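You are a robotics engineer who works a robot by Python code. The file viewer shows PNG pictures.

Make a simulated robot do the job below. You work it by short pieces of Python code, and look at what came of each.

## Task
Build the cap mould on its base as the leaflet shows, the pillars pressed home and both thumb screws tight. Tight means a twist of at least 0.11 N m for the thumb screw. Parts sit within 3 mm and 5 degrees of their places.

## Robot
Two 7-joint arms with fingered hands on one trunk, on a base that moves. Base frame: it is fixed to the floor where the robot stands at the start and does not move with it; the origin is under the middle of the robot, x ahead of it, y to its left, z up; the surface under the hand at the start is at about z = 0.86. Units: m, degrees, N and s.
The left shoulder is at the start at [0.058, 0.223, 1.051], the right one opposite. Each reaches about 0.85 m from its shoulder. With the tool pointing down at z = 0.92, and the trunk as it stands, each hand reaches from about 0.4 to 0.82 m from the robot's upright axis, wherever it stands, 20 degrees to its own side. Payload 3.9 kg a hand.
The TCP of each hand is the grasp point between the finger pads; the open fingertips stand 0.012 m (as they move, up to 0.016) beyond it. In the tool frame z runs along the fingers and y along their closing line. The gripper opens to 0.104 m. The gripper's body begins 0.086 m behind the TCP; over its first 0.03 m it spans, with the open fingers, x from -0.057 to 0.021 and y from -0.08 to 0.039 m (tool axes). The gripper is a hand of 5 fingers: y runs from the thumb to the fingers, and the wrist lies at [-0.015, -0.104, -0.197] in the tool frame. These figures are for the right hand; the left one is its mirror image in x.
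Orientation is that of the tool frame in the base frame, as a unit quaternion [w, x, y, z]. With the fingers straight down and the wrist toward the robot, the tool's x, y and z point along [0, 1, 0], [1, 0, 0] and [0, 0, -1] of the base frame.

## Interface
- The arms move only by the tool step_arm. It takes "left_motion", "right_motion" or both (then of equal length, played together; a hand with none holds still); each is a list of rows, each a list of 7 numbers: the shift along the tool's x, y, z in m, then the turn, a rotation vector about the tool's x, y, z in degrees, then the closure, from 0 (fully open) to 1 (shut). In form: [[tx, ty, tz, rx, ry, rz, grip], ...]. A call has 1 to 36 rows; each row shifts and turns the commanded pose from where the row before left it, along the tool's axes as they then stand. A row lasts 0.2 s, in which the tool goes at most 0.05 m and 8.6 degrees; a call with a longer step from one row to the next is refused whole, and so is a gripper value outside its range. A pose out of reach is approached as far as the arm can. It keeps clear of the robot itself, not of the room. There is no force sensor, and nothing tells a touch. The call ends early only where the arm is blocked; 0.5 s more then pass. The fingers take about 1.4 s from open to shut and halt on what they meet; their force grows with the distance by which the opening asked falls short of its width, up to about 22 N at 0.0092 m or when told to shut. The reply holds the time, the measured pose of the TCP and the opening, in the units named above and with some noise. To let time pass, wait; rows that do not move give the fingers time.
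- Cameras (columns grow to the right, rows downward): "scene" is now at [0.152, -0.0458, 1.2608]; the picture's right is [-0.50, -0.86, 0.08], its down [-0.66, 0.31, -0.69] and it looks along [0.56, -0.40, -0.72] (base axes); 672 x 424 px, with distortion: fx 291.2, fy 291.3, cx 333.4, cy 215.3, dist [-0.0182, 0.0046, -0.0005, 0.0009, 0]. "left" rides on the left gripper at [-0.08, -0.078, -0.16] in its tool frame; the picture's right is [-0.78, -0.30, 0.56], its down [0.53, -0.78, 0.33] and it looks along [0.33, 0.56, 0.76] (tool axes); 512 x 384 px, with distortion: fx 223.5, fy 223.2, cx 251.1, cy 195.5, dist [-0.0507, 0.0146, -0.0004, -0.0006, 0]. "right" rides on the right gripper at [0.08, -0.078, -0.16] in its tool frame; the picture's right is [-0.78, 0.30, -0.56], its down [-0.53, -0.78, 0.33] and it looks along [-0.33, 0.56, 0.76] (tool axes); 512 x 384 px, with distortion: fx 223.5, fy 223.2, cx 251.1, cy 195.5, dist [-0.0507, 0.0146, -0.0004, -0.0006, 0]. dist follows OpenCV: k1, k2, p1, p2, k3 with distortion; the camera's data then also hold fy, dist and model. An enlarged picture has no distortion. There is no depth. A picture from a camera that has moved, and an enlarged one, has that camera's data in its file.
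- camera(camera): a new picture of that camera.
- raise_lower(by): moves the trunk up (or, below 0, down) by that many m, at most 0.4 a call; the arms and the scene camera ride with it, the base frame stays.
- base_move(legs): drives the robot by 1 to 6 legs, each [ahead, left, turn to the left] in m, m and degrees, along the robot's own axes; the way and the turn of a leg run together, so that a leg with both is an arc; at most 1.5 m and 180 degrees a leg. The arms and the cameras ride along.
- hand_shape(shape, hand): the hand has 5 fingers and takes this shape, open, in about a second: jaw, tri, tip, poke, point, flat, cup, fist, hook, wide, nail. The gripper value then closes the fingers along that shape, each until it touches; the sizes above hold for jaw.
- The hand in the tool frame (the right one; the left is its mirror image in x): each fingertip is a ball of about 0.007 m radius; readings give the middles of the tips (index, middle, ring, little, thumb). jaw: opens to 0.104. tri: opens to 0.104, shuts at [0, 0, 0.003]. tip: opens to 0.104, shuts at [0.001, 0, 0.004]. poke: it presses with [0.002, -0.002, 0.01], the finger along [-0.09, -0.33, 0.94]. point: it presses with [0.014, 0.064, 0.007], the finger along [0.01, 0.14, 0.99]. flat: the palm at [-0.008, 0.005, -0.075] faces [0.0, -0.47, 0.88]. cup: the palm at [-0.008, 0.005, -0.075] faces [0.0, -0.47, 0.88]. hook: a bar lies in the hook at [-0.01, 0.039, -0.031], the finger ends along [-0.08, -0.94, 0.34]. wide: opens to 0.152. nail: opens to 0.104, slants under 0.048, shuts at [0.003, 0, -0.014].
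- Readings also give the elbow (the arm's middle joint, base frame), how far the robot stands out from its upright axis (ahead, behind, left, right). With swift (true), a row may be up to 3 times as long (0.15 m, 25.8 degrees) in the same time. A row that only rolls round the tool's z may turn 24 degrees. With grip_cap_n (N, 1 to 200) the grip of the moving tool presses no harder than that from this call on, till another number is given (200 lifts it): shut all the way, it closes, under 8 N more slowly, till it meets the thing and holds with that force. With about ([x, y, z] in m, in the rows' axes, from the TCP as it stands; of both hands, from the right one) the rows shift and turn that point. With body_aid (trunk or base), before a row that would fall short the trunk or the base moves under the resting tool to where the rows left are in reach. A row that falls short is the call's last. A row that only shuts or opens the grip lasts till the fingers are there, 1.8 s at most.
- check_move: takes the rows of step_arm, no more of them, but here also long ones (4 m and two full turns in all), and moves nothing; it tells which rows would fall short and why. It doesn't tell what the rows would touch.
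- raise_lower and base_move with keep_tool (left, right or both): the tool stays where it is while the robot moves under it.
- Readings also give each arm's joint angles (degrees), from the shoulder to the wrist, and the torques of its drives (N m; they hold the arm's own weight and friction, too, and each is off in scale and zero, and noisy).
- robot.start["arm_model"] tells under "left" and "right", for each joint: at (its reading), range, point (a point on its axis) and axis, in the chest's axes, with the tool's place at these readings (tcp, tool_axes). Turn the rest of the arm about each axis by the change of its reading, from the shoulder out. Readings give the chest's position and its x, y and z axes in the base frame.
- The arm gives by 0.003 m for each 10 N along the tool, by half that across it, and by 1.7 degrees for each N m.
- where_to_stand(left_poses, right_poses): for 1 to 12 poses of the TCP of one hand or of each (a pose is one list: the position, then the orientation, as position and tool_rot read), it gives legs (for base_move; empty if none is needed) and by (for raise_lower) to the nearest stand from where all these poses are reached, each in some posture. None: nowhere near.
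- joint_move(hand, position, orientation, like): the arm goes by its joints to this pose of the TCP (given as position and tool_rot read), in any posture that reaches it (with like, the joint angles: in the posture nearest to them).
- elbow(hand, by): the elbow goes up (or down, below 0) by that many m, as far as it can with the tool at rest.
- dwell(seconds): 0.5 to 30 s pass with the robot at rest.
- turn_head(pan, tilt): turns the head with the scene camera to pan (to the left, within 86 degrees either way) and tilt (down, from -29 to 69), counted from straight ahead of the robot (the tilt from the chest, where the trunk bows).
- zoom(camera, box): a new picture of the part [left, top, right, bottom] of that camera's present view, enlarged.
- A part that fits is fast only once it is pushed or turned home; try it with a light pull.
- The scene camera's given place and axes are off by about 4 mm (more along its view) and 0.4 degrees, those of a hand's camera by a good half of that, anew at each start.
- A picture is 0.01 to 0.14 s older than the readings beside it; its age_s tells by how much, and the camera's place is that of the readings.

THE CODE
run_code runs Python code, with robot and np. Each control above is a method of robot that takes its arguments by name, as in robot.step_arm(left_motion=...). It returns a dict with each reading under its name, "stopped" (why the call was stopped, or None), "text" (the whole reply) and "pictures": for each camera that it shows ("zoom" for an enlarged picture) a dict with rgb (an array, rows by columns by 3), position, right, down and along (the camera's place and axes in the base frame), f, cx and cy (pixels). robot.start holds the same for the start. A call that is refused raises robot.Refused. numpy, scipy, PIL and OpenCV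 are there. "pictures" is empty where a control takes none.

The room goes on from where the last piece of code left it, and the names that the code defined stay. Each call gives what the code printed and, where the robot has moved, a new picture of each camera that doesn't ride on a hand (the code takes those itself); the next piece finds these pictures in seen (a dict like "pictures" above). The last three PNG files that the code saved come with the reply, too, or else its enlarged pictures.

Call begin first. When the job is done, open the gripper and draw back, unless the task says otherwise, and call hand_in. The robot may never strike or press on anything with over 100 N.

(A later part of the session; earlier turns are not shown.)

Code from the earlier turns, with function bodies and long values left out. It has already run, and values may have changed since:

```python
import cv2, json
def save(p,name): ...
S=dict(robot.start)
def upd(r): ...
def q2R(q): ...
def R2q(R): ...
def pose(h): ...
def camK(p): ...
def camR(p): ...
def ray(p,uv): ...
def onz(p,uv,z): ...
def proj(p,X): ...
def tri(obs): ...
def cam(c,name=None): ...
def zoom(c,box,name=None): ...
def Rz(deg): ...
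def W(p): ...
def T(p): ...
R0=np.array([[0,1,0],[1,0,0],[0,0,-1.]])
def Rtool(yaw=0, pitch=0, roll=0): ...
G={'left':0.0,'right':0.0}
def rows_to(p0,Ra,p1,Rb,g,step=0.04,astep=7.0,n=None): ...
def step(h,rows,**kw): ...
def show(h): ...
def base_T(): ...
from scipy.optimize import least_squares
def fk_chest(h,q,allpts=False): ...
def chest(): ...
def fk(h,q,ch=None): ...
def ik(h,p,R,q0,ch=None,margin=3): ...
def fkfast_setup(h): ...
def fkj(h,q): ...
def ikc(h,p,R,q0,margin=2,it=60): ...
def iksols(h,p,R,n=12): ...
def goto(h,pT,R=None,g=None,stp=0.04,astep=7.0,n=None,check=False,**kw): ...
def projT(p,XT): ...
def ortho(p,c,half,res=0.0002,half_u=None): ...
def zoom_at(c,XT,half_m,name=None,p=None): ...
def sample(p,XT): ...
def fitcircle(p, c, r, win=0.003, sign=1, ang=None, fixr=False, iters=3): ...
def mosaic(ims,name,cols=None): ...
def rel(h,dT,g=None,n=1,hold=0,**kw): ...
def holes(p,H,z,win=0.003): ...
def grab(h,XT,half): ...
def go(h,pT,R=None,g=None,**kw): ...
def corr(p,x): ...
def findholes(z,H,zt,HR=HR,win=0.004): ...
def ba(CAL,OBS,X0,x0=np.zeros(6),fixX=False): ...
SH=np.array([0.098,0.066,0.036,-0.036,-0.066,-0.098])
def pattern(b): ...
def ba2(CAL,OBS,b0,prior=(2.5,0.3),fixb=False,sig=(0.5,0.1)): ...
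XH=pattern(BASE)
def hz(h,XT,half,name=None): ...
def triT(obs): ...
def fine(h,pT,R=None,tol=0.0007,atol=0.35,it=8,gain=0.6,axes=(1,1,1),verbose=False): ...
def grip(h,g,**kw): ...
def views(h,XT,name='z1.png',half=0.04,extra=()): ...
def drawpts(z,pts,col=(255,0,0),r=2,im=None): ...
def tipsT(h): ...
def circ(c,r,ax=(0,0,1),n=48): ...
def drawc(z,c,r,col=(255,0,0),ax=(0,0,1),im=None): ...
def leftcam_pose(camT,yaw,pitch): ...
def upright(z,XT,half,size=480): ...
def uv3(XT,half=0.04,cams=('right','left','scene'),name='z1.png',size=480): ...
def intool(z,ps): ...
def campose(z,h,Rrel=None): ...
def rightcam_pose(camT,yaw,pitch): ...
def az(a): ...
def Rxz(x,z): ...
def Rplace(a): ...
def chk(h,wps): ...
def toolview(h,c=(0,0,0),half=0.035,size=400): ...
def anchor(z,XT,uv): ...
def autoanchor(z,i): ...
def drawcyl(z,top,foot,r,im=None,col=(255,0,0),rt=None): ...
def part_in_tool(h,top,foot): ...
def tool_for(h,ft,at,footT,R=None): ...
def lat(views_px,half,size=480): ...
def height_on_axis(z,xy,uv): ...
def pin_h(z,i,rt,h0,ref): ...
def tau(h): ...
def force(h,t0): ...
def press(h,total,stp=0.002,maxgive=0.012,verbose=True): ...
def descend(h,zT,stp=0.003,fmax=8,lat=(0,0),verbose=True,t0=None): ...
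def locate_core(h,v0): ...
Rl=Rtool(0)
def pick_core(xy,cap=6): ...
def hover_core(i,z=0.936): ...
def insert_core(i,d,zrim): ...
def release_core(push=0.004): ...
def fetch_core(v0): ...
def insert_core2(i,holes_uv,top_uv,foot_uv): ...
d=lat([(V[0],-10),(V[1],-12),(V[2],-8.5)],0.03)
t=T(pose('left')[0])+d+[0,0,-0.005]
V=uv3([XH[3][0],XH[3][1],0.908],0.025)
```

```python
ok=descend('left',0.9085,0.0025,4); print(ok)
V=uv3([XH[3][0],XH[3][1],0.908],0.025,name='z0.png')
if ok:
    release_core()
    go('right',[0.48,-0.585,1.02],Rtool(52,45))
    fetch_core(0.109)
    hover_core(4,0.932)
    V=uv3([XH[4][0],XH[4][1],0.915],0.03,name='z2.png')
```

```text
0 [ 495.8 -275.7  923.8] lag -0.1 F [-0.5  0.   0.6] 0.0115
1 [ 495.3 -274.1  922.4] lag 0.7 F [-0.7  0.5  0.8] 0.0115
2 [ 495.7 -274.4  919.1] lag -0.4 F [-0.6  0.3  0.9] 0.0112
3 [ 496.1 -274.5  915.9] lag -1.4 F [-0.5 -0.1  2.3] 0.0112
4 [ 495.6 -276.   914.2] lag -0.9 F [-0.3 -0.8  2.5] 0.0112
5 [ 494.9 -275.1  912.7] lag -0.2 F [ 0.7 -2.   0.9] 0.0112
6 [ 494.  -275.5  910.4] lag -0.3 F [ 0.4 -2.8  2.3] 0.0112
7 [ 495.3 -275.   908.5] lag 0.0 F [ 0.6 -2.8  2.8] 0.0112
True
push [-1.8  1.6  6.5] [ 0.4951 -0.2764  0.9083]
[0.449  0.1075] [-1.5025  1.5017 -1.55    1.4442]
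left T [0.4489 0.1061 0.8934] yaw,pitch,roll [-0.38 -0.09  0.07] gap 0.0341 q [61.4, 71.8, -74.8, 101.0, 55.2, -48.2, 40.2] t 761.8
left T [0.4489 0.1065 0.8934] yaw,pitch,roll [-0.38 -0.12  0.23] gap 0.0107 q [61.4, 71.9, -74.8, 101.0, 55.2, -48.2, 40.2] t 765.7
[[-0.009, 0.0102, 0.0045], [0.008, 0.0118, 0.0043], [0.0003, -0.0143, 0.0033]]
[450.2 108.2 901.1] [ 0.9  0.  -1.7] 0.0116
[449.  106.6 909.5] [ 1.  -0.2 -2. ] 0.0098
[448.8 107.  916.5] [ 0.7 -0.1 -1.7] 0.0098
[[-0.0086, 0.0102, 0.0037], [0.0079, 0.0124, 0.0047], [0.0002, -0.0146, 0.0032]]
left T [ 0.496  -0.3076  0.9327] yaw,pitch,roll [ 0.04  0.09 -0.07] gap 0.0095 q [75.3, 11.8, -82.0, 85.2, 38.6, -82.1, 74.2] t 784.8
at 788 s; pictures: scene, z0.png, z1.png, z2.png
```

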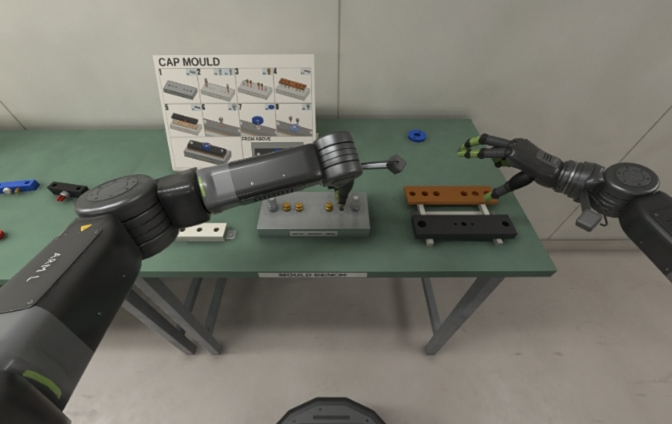

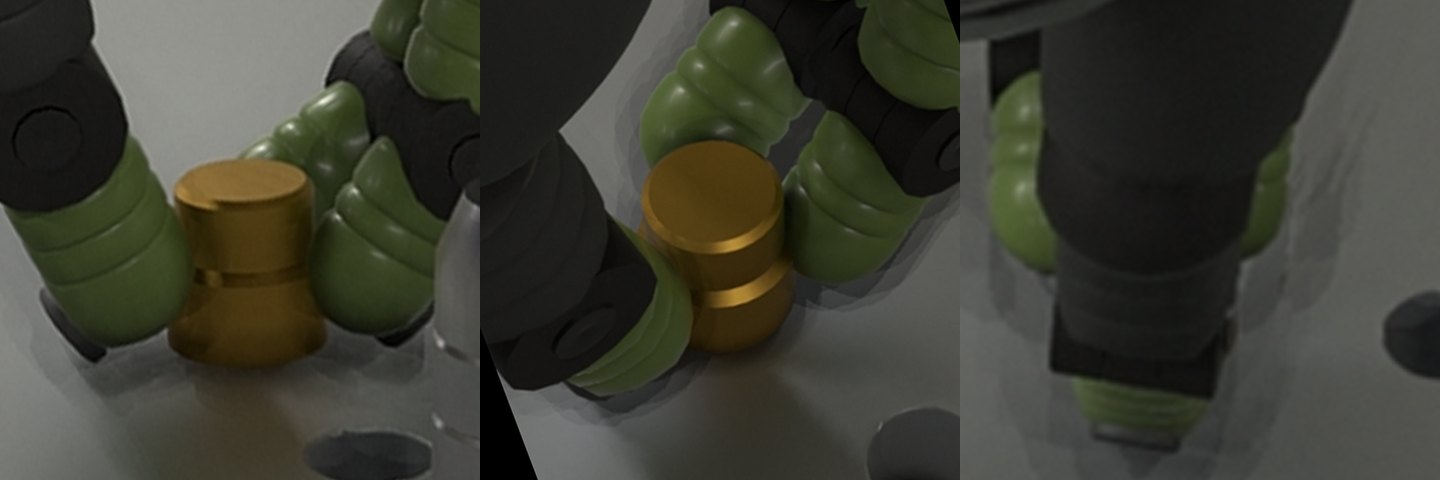

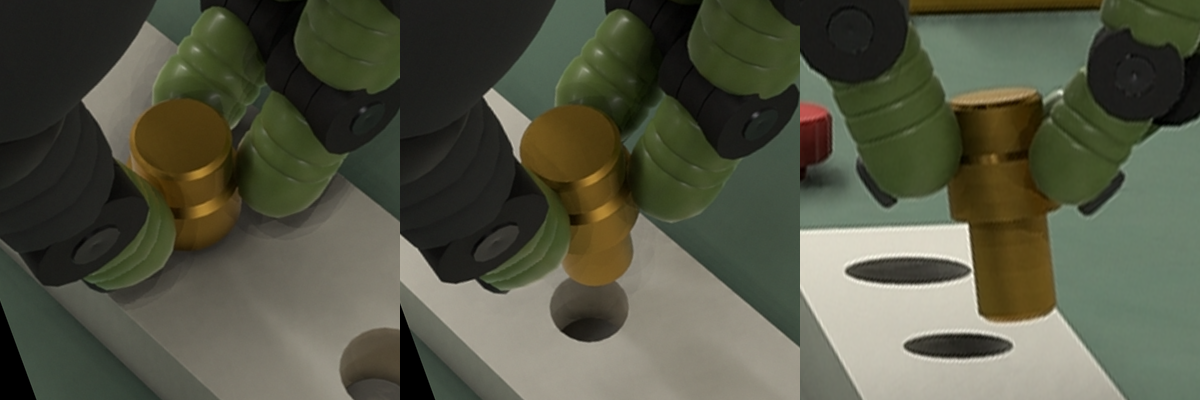

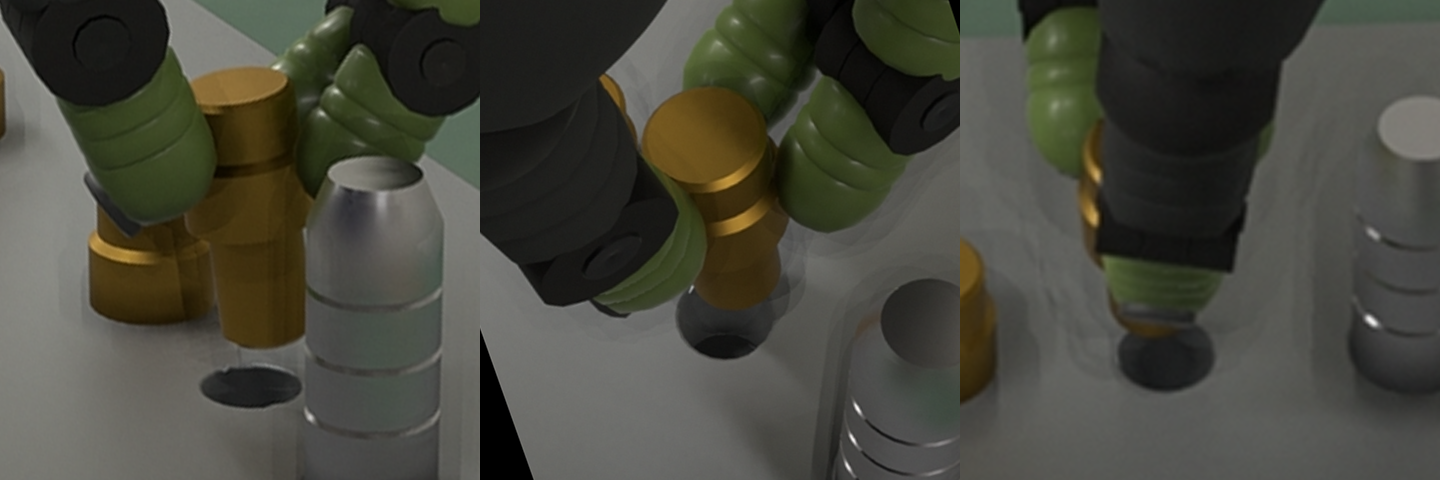

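```python
i=4
A=[anchor(V[0],XH[i],(251,386)),anchor(V[1],XH[i],(245,317)),anchor(V[2],XH[i],(206,356))]
top,e1=triT([(A[0],(236,87)),(A[1],(224,133))]); foot,e2=triT([(A[0],(269,331)),(A[1],(257,272)),(A[2],(195,305))])
ax=top-foot; print('foot off',np.round((foot-XH[i])*1000,1),e1,e2,'len',np.linalg.norm(ax),'tilt',np.degrees(ax/np.linalg.norm(ax))[:2])
ft,at=part_in_tool('left',top,foot); tp,Rp=tool_for('left',ft,at,XH[i]+[0,0,0.004])
go('left',tp+[0,0,0.003],Rp,stp=0.003,astep=1.5); fine('left',tp,Rp,it=5,tol=0.0006); show('left')
V=uv3([XH[4][0],XH[4][1],0.91],0.025)
```

```text
foot off [3.2 1.2 6.4] [0.1 0.1] [0.07 0.15 0.17] len 0.03317800599778153 tilt [-6.0175  3.6795]
left T [ 0.4959 -0.3111  0.9314] yaw,pitch,roll [ 0.37 -6.11  3.68] gap 0.0117 q [76.9, 7.7, -81.8, 77.5, 44.8, -84.8, 68.7] t 794.9
at 798 s; pictures: scene, z1.png
```

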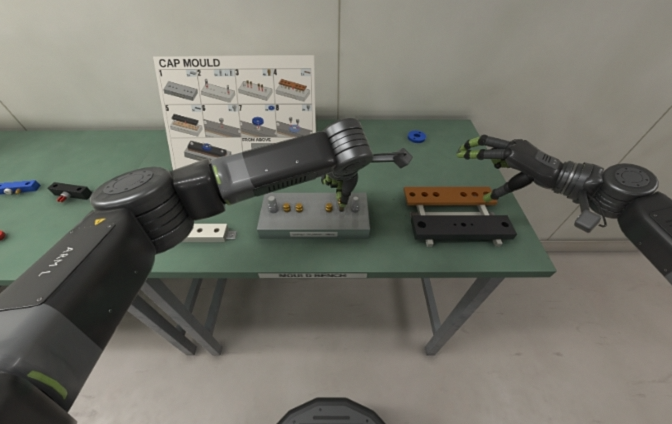

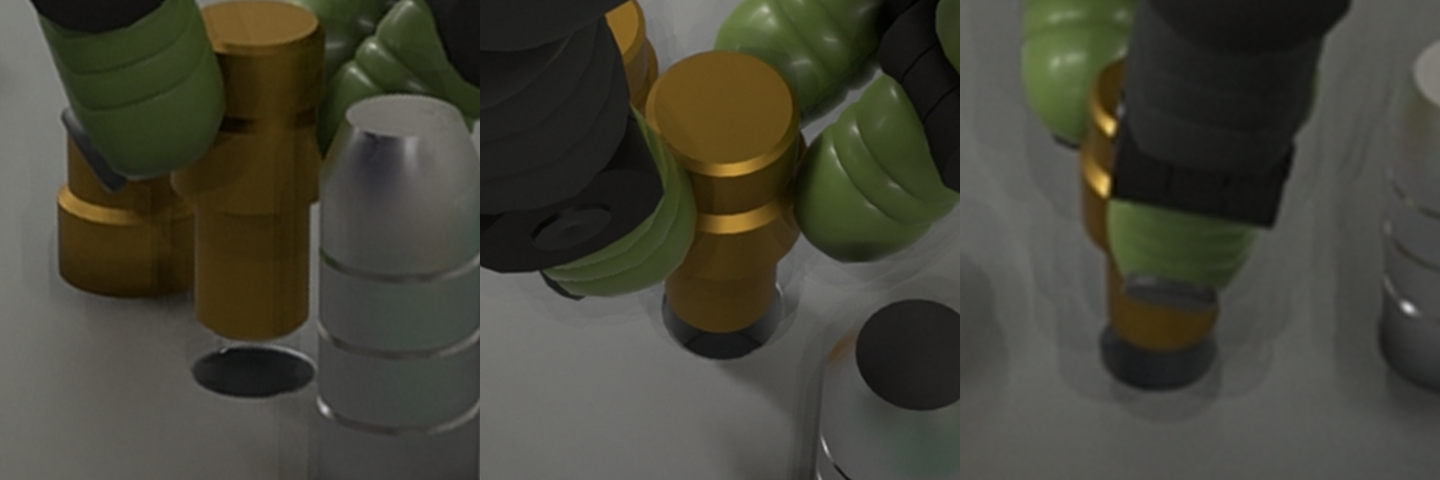

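```python
ok=descend('left',0.9095,0.0025,4); print(ok)
V=uv3([XH[4][0],XH[4][1],0.908],0.025,name='z0.png')
if ok:
    release_core()
    go('left',[0.47,-0.12,1.02],Rtool(0))
    z=hz('scene',[0.497,-0.241,0.91],0.075,'z1.png')
    mosaic([upright(hz('right',[0.497,-0.241,0.91],0.06),[0.497,-0.26,0.91],0.06,600)],'z2.png')
```

```text
0 [ 496.  -311.4  928.3] lag -0.7 F [-0.6  0.9  1. ] 0.0118
1 [ 496.4 -311.   925.3] lag -1.2 F [-0.6  0.9  1. ] 0.0118
2 [ 496.  -311.1  922.9] lag -1.2 F [-0.5  1.   1.1] 0.0118
3 [ 496.4 -310.8  920. ] lag -1.7 F [-0.1  1.3  0.9] 0.0107
4 [ 496.6 -311.5  918. ] lag -1.2 F [-0.1  1.6  1.6] 0.0106
5 [ 495.8 -310.9  917. ] lag 0.2 F [-1.   1.5  2. ] 0.0106
6 [ 496.2 -310.5  914. ] lag -0.4 F [0.5 1.1 1.3] 0.0106
7 [ 496.4 -310.   911.6] lag -0.3 F [-0.1  0.9  1.2] 0.0103
8 [ 496.9 -311.9  910. ] lag 0.5 F [0.2 0.7 2.2] 0.0104
True
push [-0.1  0.8  6.2] [ 0.497  -0.3112  0.9091]
at 822 s; pictures: scene, z0.png, z1.png, z2.png
```

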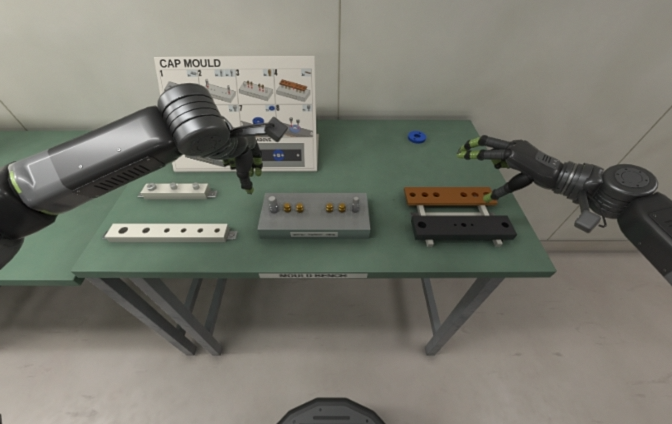

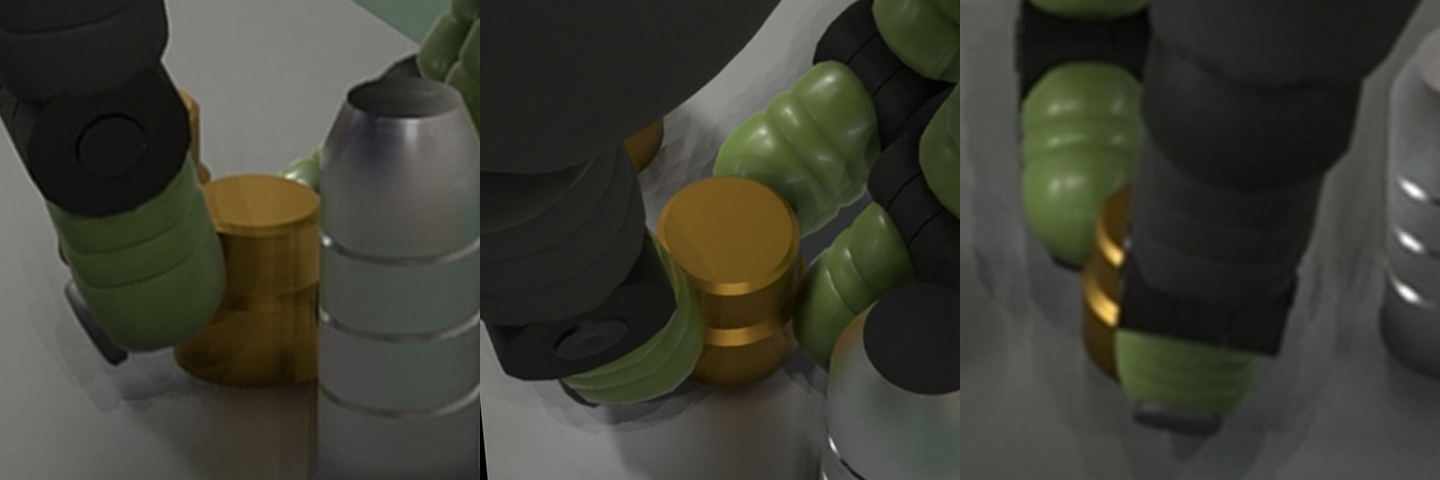

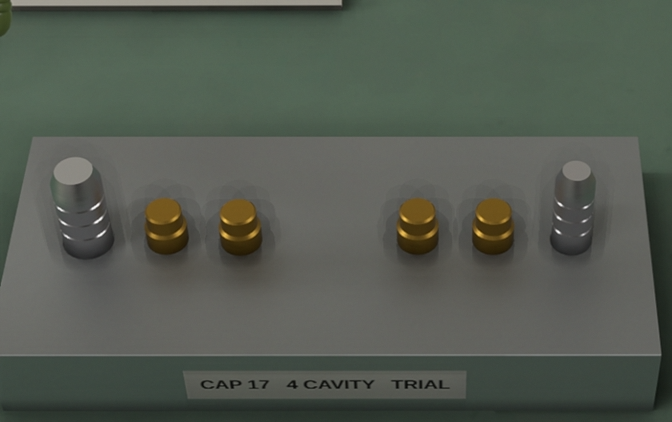

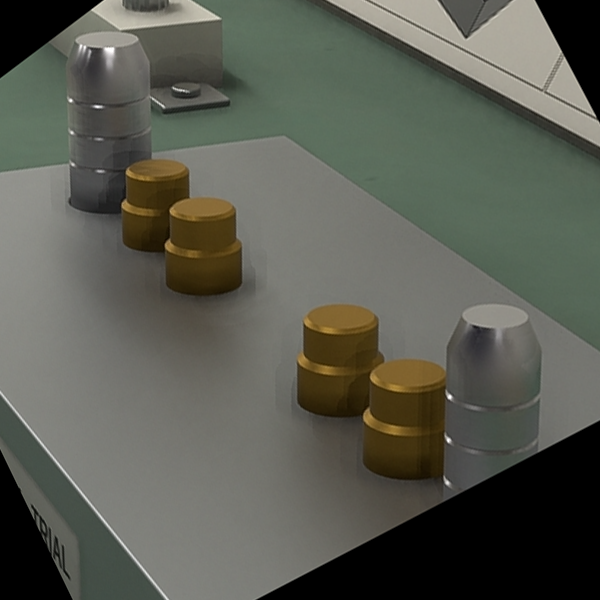

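```python
go('left',[0.42,0.10,1.10],Rtool(0))
go('right',[0.50,-0.66,1.03],Rtool(10,5)); upd(robot.dwell(seconds=0.5))
PV=[hz('right',[0.51,-0.58,0.885],0.13)]
go('right',[0.60,-0.62,1.03],Rtool(30,0)); upd(robot.dwell(seconds=0.5))
PV.append(hz('right',[0.54,-0.58,0.885],0.13))
mosaic([ortho(z,[0.51,-0.58,0.887],0.14,0.0004,0.11) for z in PV],'z1.png')
def cont(h,p,yaws,q0):
    q=np.array(q0,float); out=[]
    for y in yaws:
        q2,ok=ikc(h,p,Rz(y)@R0,q,margin=3)
        if not ok or np.abs(q2-q).max()>40 and out: break
        q=q2; out.append((y,q.copy()))
    return out
for dz in (-0.31,-0.37):
  for d in (0.50,0.55,0.6):
    s=''
    for l in (-0.45,-0.35,-0.25,-0.15):
        p=np.array([d,l,dz]); q,ok=ikc('right',p,R0,[70,55,-60,100,55,-75,45])
        a=cont('right',p,range(0,200,5),q); b=cont('right',p,range(0,-200,-5),q)
        s+=f'  l={l}: {b[-1][0] if b else None}..{a[-1][0] if a else None}'
    print(dz,d,s)
```

```text
-0.31 0.5   l=-0.45: -175..145  l=-0.35: -135..185  l=-0.25: -120..195  l=-0.15: -105..195
-0.31 0.55   l=-0.45: -150..85  l=-0.35: -170..125  l=-0.25: -150..175  l=-0.15: -140..165
-0.31 0.6   l=-0.45: -120..60  l=-0.35: -130..85  l=-0.25: -130..105  l=-0.15: -115..115
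-0.37 0.5   l=-0.45: -180..110  l=-0.35: -140..180  l=-0.25: -120..195  l=-0.15: -110..195
-0.37 0.55   l=-0.45: -140..75  l=-0.35: -155..110  l=-0.25: -150..135  l=-0.15: -145..145
-0.37 0.6   l=-0.45: -115..55  l=-0.35: -120..80  l=-0.25: -120..95  l=-0.15: -105..105
at 834 s; pictures: scene, z1.png
```

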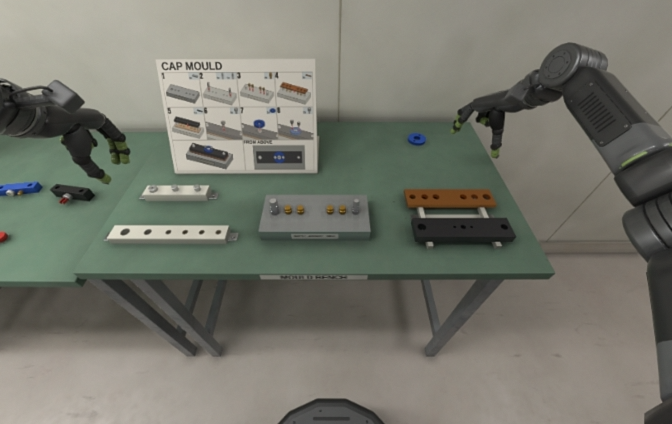

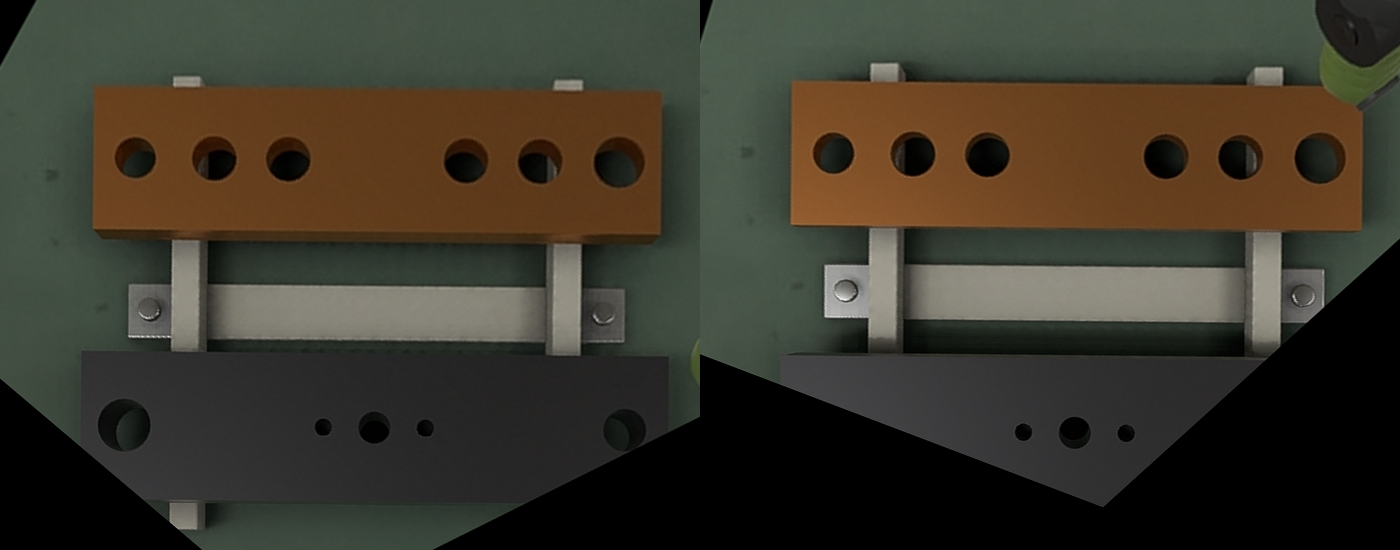

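```python
def plate_fit(z,guess,radii,s,zt,sign=1,win=0.002):
    cs=[fitcircle(z,[g[0],g[1],zt],r,win,sign) for g,r in zip(guess,radii)]
    uvs=[projT(z,c[0]) for c in cs]
    f=lambda x:(projT(z,np.array([x[0],x[1],x[2]])*1e-3+np.array(s)[:,None]*(Rz(x[3])@[0,1,0.]))-uvs).ravel()
    m=np.mean([c[0] for c in cs],0)*1e3
    r=least_squares(f,[m[0],m[1],m[2],0.],loss='soft_l1',f_scale=0.3); o=T(z['position'])[2]
    return r.x,np.round([2000*c[1]*(o-r.x[2]*1e-3)/(o-zt) for c in cs],2),np.round(r.fun,2)
def px2T(px,c=(0.51,-0.58),res=0.0004,sh=(550,700)): return [(c[0]+(sh[0]/2-y)*res,c[1]+(sh[1]/2-x)*res) for x,y in px]
print(plate_fit(PV[0],px2T([(135,158),(214,158),(288,159),(466,161),(540,161),(619,162)]),[.008,.0088,.0088,.0088,.0088,.01],SH,0.887))
print(plate_fit(PV[1],px2T([(133,153),(213,154),(287,154),(466,157),(540,157),(620,158)]),[.008,.0088,.0088,.0088,.0088,.01],SH,0.887))
print(plate_fit(PV[0],px2T([(124,425),(323,427),(374,427),(425,428),(625,430)]),[.0105,.0035,.0063,.0035,.0085],[0.098,0.02,0,-0.02,-0.098],0.887,win=0.0015))
oo=ortho(PV[1],[0.555,-0.592,0.8825],0.13,0.0002,0.04); ob=ortho(PV[0],[0.45,-0.59,0.894],0.13,0.0002,0.04); mosaic([oo,ob],'z1.png',1)
```

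```text
(array([ 557.9259, -590.8707,  883.3685,   -0.5438]), array([16.5 , 17.87, 17.88, 17.93, 17.88, 20.53]), array([ 0.  , -0.01, -0.03, -0.02,  0.04,  0.01, -0.03,  0.06,  0.03,  0.01, -0.02, -0.05]))
(array([ 558.1069, -590.7842,  885.0003,   -0.58  ]), array([16.5 , 17.95, 17.88, 17.98, 17.93, 20.51]), array([-0.03, -0.03,  0.05,  0.02, -0.  ,  0.02,  0.  , -0.03,  0.01,  0.04, -0.02, -0.02]))
(array([ 447.9032, -589.82  ,  893.149 ,   -0.5735]), array([20.61,  6.64, 12.43,  6.6 , 16.59]), array([-0.02,  0.01,  0.02, -0.02, -0.01,  0.02,  0.04, -0.02, -0.03,  0.01]))
at 834 s; pictures: z1.png
```

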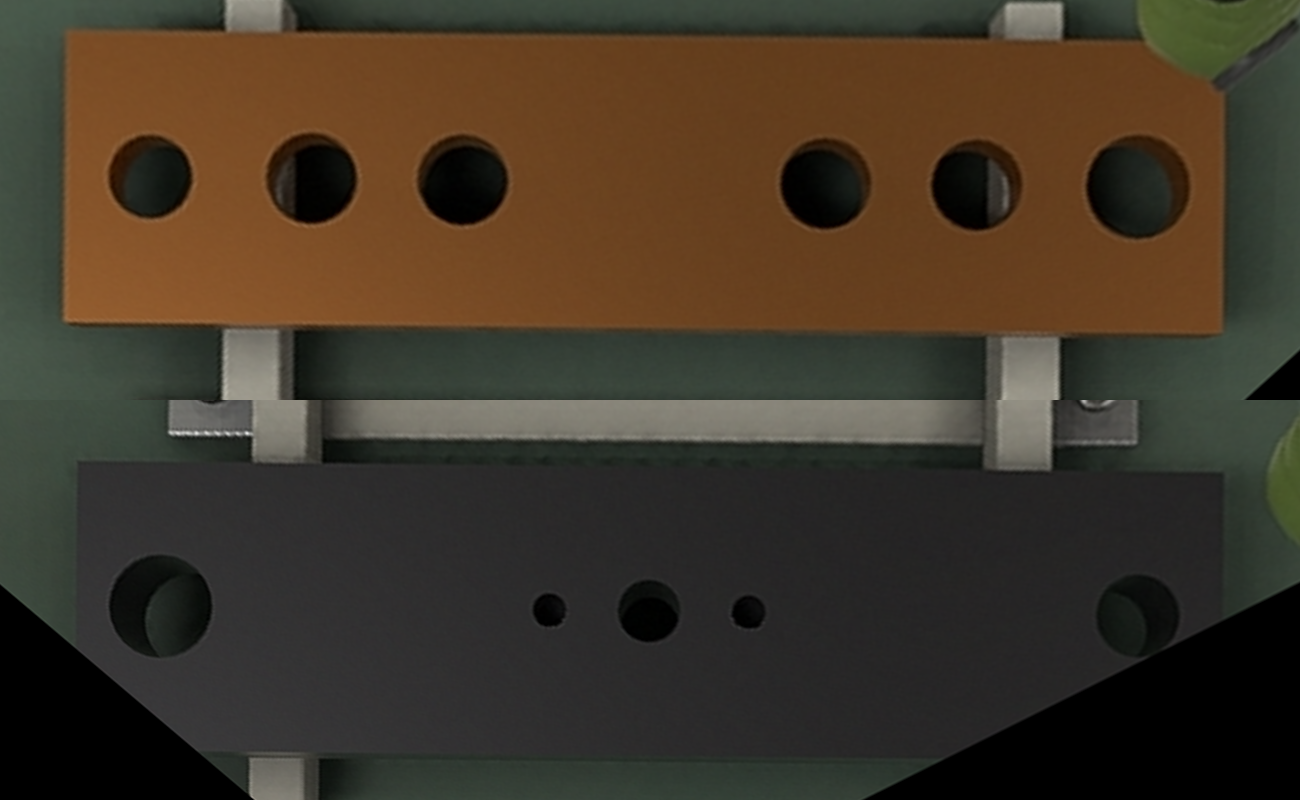

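```python
OR=np.array([0.558,-0.5908,0.884]); BK=np.array([0.4479,-0.5898,0.894])
go('right',[0.45,-0.53,1.05],Rtool(30)); go('left',[0.38,0.10,1.10],Rtool(0))
upd(robot.base_move(legs=[[0.10,-0.02,8]])); print(base_T()); upd(robot.dwell(seconds=0.5)); show('right'); show('left')
upd(robot.turn_head(pan=-25,tilt=55))
chk('right',[([OR[0],OR[1],1.0],Rtool(60)),([OR[0],OR[1],1.0],Rtool(120)),([OR[0],OR[1],1.0],Rtool(179.4)),([OR[0],OR[1],0.883],Rtool(179.4))])
```

```text
(array([ 0.0469, -0.2842]), 7.0)
right T [ 0.5785 -0.4764  1.0533] yaw,pitch,roll [38.06 -0.16  0.03] gap 0.0979 q [74.4, 60.0, -61.7, 104.5, 78.3, -69.3, 11.5] t 842.5
left T [0.4249 0.1397 1.0981] yaw,pitch,roll [7.97 0.16 0.02] gap 0.0365 q [76.5, 82.9, -58.4, 118.3, 74.9, -75.9, 36.2] t 842.5
every row is in reach
at 845 s; pictures: scene
```

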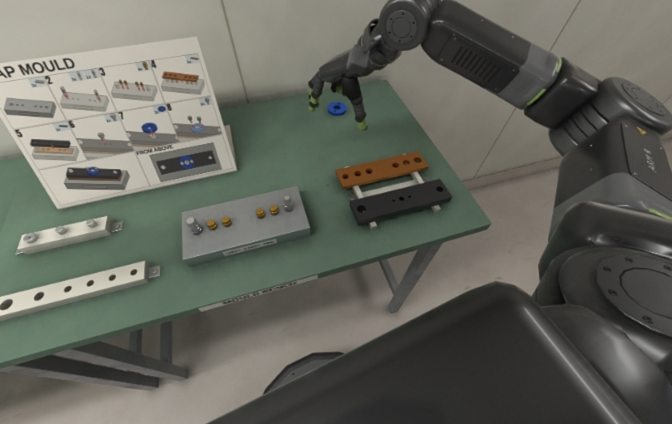

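```python
go('right',[OR[0],OR[1],1.0],Rtool(60),g=0.25); go('right',[OR[0],OR[1],1.0],Rtool(120)); show('right'); Ro=Rtool(179.44); go('right',[OR[0],OR[1],0.99],Ro); show('right')
go('right',[OR[0],OR[1],0.925],Ro,stp=0.015); fine('right',[OR[0],OR[1],0.925],Ro,it=3); show('right'); upd(robot.dwell(seconds=0.5))
z=hz('right',OR,0.1); o=ortho(z,OR,0.13,0.0003,0.05)
cv2.rectangle(o,(int(433-0.115/0.0003),int(167-0.029/0.0003)),(int(433+0.115/0.0003),int(167+0.029/0.0003)),(0,255,0),1)
mosaic([o,upright(hz('scene',OR+[0,0,0.02],0.08),OR+[0,0,0.02],0.08,400)],'z1.png')
```

```text
right T [ 0.5573 -0.5892  0.9984] yaw,pitch,roll [120.36   0.23  -0.02] gap 0.076 q [71.6, 51.8, -58.2, 63.8, 109.4, -106.8, -97.4] t 850.2
right T [ 0.5594 -0.5909  0.9914] yaw,pitch,roll [179.46   0.13   0.19] gap 0.076 q [97.6, 39.4, -109.3, 55.6, 117.1, -115.0, -155.9] t 852.5
right T [ 0.5575 -0.5907  0.9264] yaw,pitch,roll [179.46  -0.16  -0.03] gap 0.076 q [91.1, 38.2, -111.2, 53.6, 116.2, -107.6, -158.7] t 855.8
at 856 s; pictures: scene, z1.png
```

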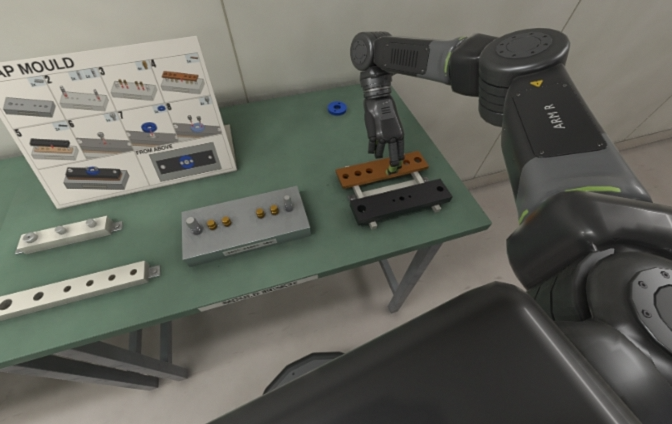

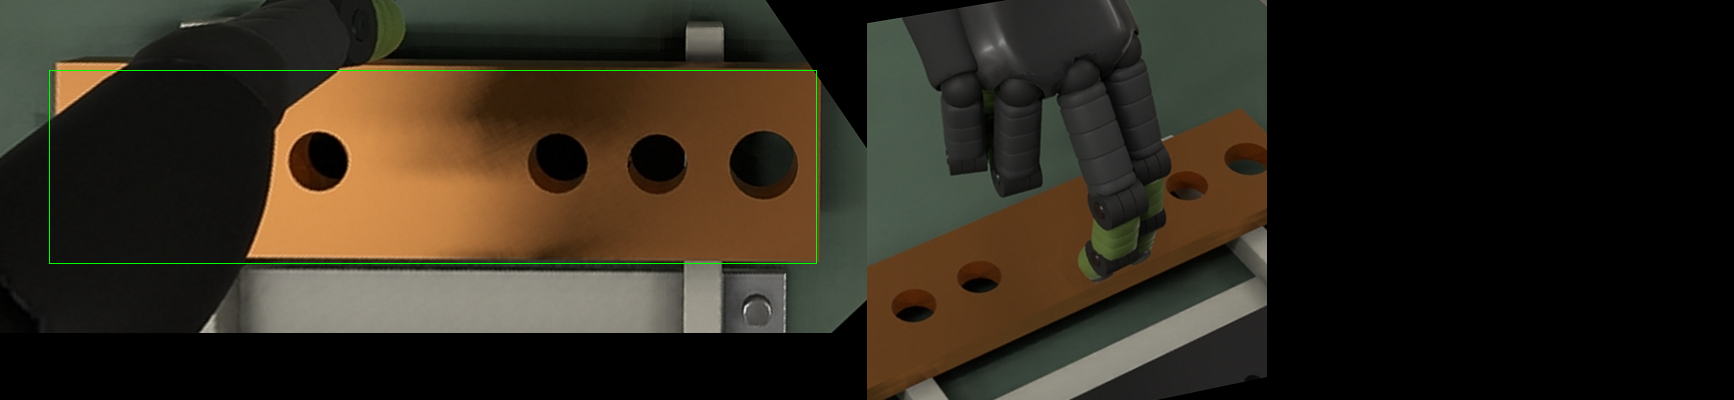

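```python
t=[0.559,-0.592,0.882]
go('right',t,Ro,stp=0.01); fine('right',t,Ro,it=5,tol=0.0007); show('right')
step('right',[[0,0,0,0,0,0,g] for g in (0.3,0.35,0.39,0.42)],grip_cap_n=18); grip('right',1.0,grip_cap_n=18); show('right'); print([S['right_fingertips'][i] for i in(0,1,4)])
ta=toolview('right',(0.02,0,0),0.07,500); t0=tau('right')
for k in range(3):
    rel('right',[0,0,0.004],n=2,hold=1); print(np.round(T(pose('right')[0])*1000,1),np.round(force('right',t0),1),S['right_finger_gap'])
tb=toolview('right',(0.02,0,0),0.07,500); print([S['right_fingertips'][i] for i in(0,1,4)])
mosaic([ta,tb,upright(hz('scene',OR+[0,0,0.01],0.09),OR+[0,0,0.01],0.12,500)],'z1.png')
```

```text
right T [ 0.5588 -0.5919  0.8821] yaw,pitch,roll [179.46  -0.09   0.07] gap 0.076 q [85.7, 36.1, -110.3, 49.2, 114.3, -104.7, -161.2] t 859.2
right T [ 0.5589 -0.5918  0.882 ] yaw,pitch,roll [179.46  -0.09   0.07] gap 0.0503 q [85.7, 36.1, -110.3, 49.2, 114.3, -104.7, -161.3] t 861.9
[[0.009, 0.0334, 0.0046], [-0.0091, 0.0333, 0.0046], [0.0002, -0.0351, 0.0032]]
[ 558.9 -591.9  883.9] [-0.5  0.8 -7.4] 0.0504
[ 560.  -591.5  887.3] [-0.2 -0.  -9.8] 0.0501
[ 559.4 -593.2  895.2] [ 0.1 -0.1 -9.4] 0.0501
[[0.009, 0.0334, 0.0046], [-0.0091, 0.0333, 0.0046], [0.0002, -0.0351, 0.0032]]
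at 864 s; pictures: scene, z1.png
```

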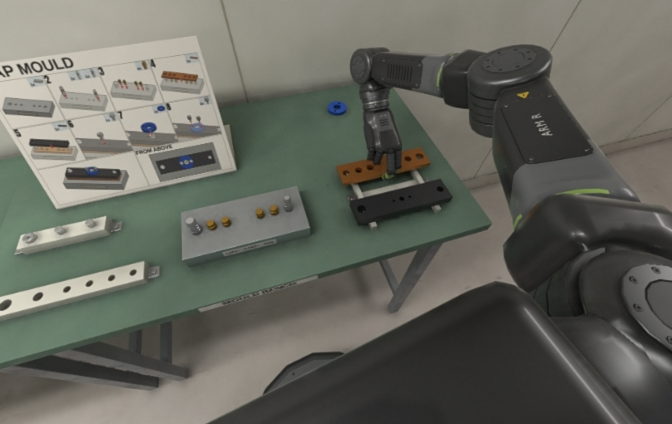

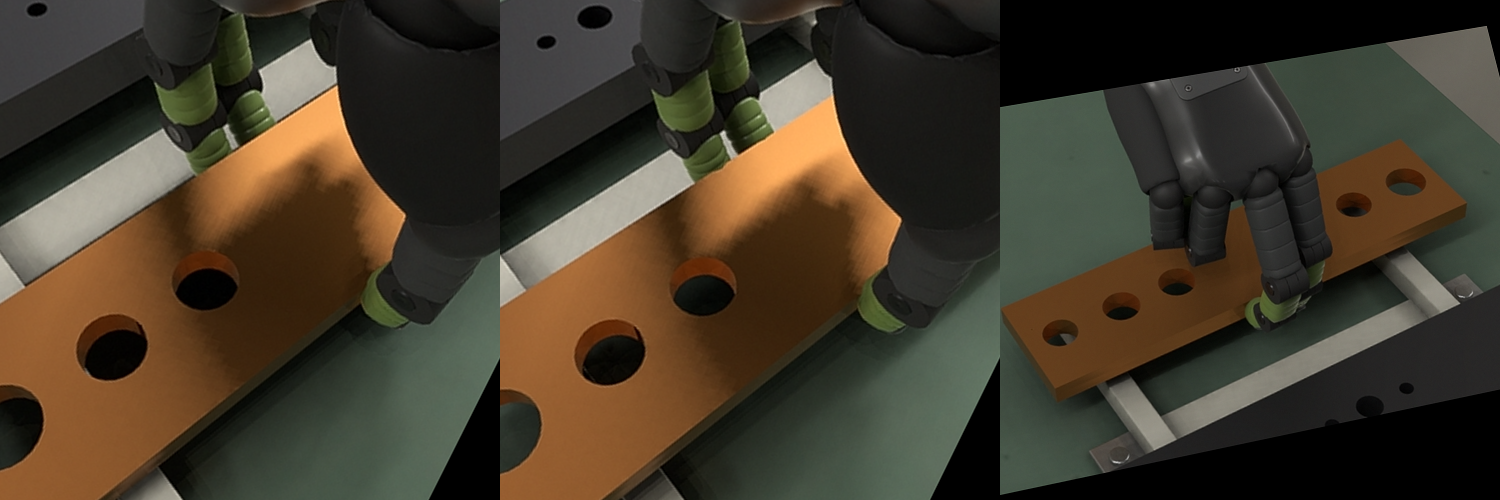

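```python
go('right',[0.555,-0.59,0.93],Ro,stp=0.008)
go('right',[0.54,-0.59,0.93],Rtool(90),astep=3.5); show('right'); print([S['right_fingertips'][i] for i in(0,1,4)])
go('right',[0.53,-0.59,0.93],Rtool(-0.5),astep=3.5); show('right'); print([S['right_fingertips'][i] for i in(0,1,4)])
tc=toolview('right',(0.02,0,0),0.07,500)
mosaic([tb,tc],'z1.png')
```

```text
right T [ 0.5401 -0.5928  0.9299] yaw,pitch,roll [89.89 -0.    0.  ] gap 0.0489 q [91.8, 66.8, -106.3, 81.1, 131.0, -65.2, -82.5] t 871.6
[[0.0075, 0.0331, 0.0039], [-0.0082, 0.0326, 0.0033], [-0.0001, -0.0354, 0.0026]]
right T [ 0.5279 -0.5889  0.9317] yaw,pitch,roll [-0.63  0.23  0.12] gap 0.0486 q [95.9, 77.2, -112.9, 119.0, 46.7, -53.7, 66.7] t 877.8
[[0.009, 0.0328, 0.0035], [-0.0082, 0.0326, 0.0033], [0.0014, -0.0355, 0.0036]]
at 878 s; pictures: scene, z1.png
```

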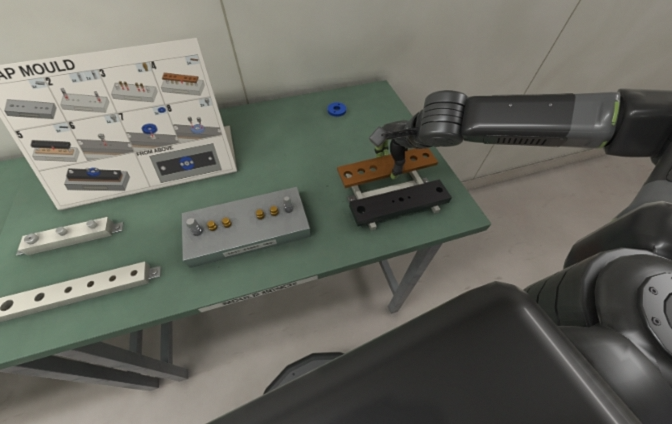

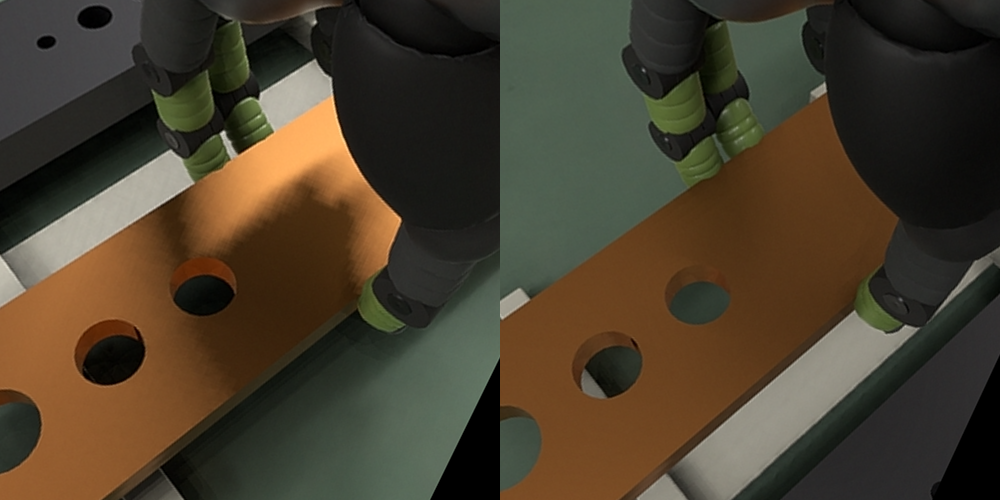

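```python
Ro=Rtool(-0.5)
go('right',[0.556,-0.591,0.897],Ro,stp=0.01); show('right')
td=toolview('right',(0.02,0,0),0.07,500)
descend('right',0.880,0.002,4.5)
te=toolview('right',(0.02,0,0),0.07,500)
mosaic([tc,td,te],'z1.png')
```

```text
right T [ 0.5559 -0.5913  0.8957] yaw,pitch,roll [-0.38 -0.35  0.11] gap 0.0486 q [91.3, 71.9, -113.3, 110.6, 45.2, -48.2, 67.9] t 879.7
0 [ 556.3 -590.3  895.5] lag 1.8 F [-3.6 -1.   3.8] 0.0486
1 [ 556.8 -590.7  892.9] lag 1.1 F [-1.7 -0.5  1.8] 0.0486
2 [ 556.7 -590.2  890.1] lag 0.3 F [-1.8 -0.3  1.9] 0.0486
3 [ 557.7 -592.4  888.6] lag 0.7 F [-3.8 -0.9  4. ] 0.0486
4 [ 557.8 -590.1  886.2] lag 0.3 F [-2.5 -0.6  2.6] 0.0486
5 [ 557.8 -589.7  884.7] lag 0.8 F [-2.7 -0.6  3.1] 0.0486
6 [ 557.8 -589.7  884.5] lag 2.5 F [-2.9 -0.8  5.7] 0.0486
at 884 s; pictures: scene, z1.png
```

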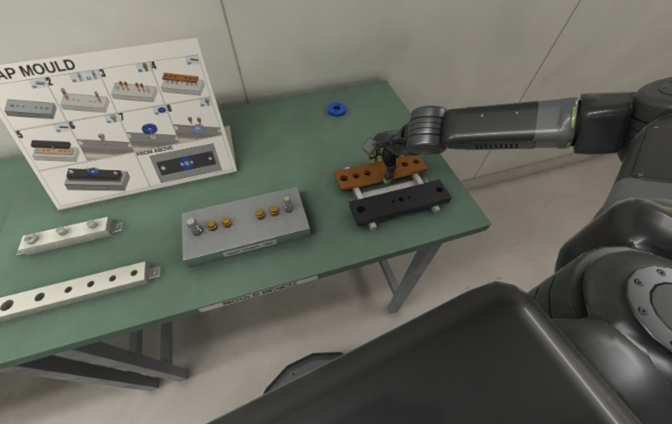

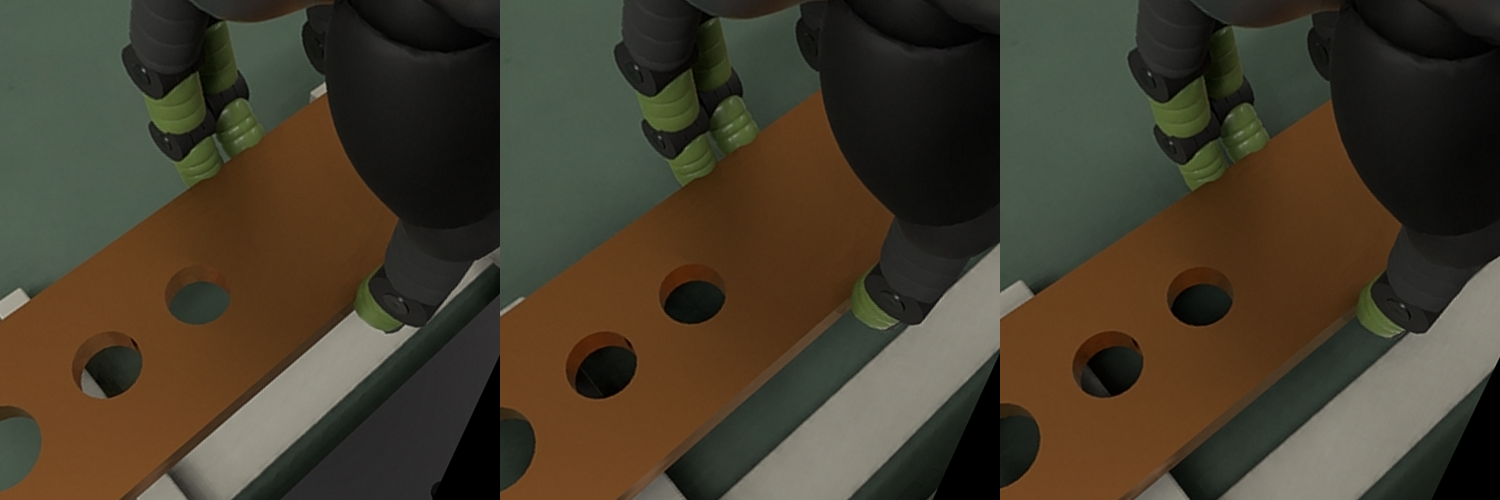

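```python
rel('right',[0,0,-0.001],hold=1)
step('right',[[0,0,0,0,0,0,g] for g in (0.5,0.45,0.4,0.35,0.3,0.25,0.25)])
rel('right',[0,0,0.03],n=4); rel('right',[0,0,0.09],n=3)
upd(robot.base_move(legs=[[-0.07,0.06,-7]])); print(base_T()); upd(robot.dwell(seconds=0.5)); show('right'); show('left')
upd(robot.turn_head(pan=-10,tilt=48))
upd(robot.hand_shape(shape='fist',hand='left')); G['left']=0
go('left',[0.48,0.05,1.07],Rtool(-70,45)); go('left',[0.51,-0.02,1.0],Rtool(-70,50)); show('left')
go('right',[0.556,-0.62,1.0],Ro); upd(robot.dwell(seconds=0.5))
z=hz('right',OR,0.11)
fit=plate_fit(z,[(OR[0]+s*0.0095,OR[1]+s) for s in SH[:4]],[.0103,.009,.009,.009],SH[:4],0.884,win=0.004); print(fit)
mosaic([ortho(z,OR,0.13,0.0003,0.05)],'z1.png')
```

```text
(array([-0.0231, -0.2359]), 0.1999999999999993)
right T [ 0.4456 -0.5932  1.0012] yaw,pitch,roll [-7.5  -0.26  0.02] gap 0.0777 q [103.7, 75.1, -108.1, 114.3, 60.8, -59.8, 56.1] t 892.8
left T [0.3991 0.148  1.0981] yaw,pitch,roll [1.02 0.23 0.12] gap 0.0365 q [77.0, 83.0, -59.7, 118.4, 74.7, -75.2, 36.4] t 892.8
left T [ 0.5107 -0.0212  0.9994] yaw,pitch,roll [-69.86  49.8   -0.28] gap 0.0 q [41.6, 48.6, -37.6, 74.4, 143.5, -59.5, -86.2] t 900.2
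(array([ 555.4998, -587.7067,  885.0214,   -0.4272]), array([20.55, 17.92, 17.94, 17.95]), array([-0.03, -0.01,  0.03, -0.01,  0.02,  0.03, -0.02, -0.01]))
at 903 s; pictures: scene, z1.png
```

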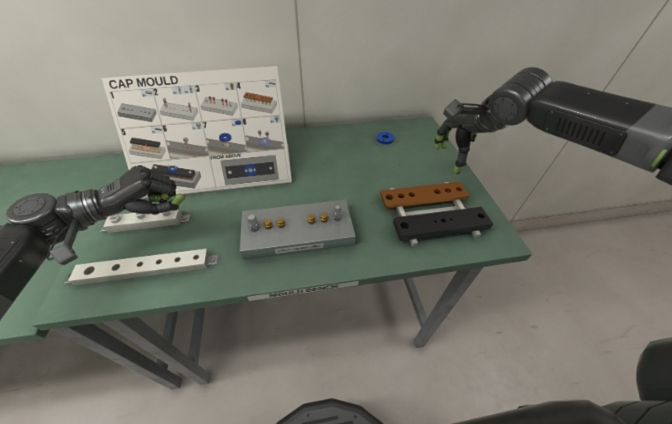

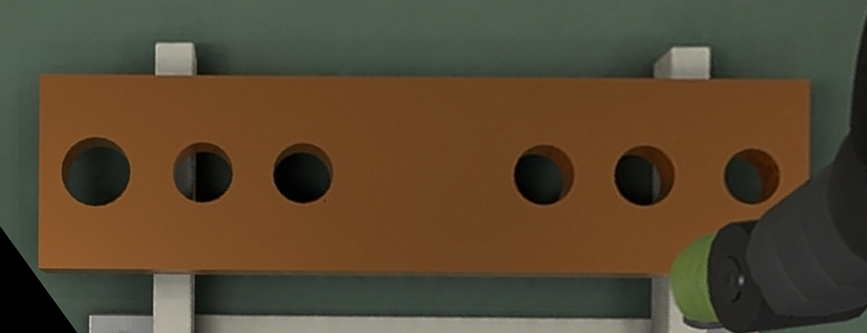

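```python
Ro=Rtool(-0.43); t=[0.5555,-0.5872,0.8805]
go('right',[t[0],t[1],0.92],Ro); go('right',t,Ro,stp=0.01); fine('right',t,Ro,it=5,tol=0.0007); show('right')
step('right',[[0,0,0,0,0,0,g] for g in (0.3,0.35,0.39,0.42)],grip_cap_n=18); grip('right',1.0,grip_cap_n=18); show('right'); print([S['right_fingertips'][i] for i in(0,1,4)])
sa=upright(hz('left',t,0.05),t,0.05,500); ta=toolview('right',(0.02,0,0),0.07,500); t0=tau('right')
rel('right',[0,0,0.03],n=8,hold=1); print(np.round(T(pose('right')[0])*1000,1),np.round(force('right',t0),1),S['right_finger_gap'])
pt=T(pose('right')[0]); sb=upright(hz('left',pt,0.05),pt,0.05,500); tb=toolview('right',(0.02,0,0),0.07,500)
mosaic([ta,sa,tb,sb],'z1.png',2)
```

```text
right T [ 0.5558 -0.5873  0.8812] yaw,pitch,roll [-0.79 -0.    0.  ] gap 0.0777 q [89.1, 55.6, -110.7, 83.6, 63.1, -37.7, 46.9] t 907.6
right T [ 0.5561 -0.5883  0.88  ] yaw,pitch,roll [-0.7  -0.07 -0.09] gap 0.0511 q [89.1, 55.6, -110.7, 83.5, 63.2, -37.7, 46.8] t 910.8
[[0.0087, 0.034, 0.0041], [-0.0094, 0.0339, 0.004], [-0.0003, -0.0334, 0.0023]]
[ 556.  -588.5  910. ] [-2.1  0.3 -8.6] 0.0497
at 913 s; pictures: scene, z1.png
```

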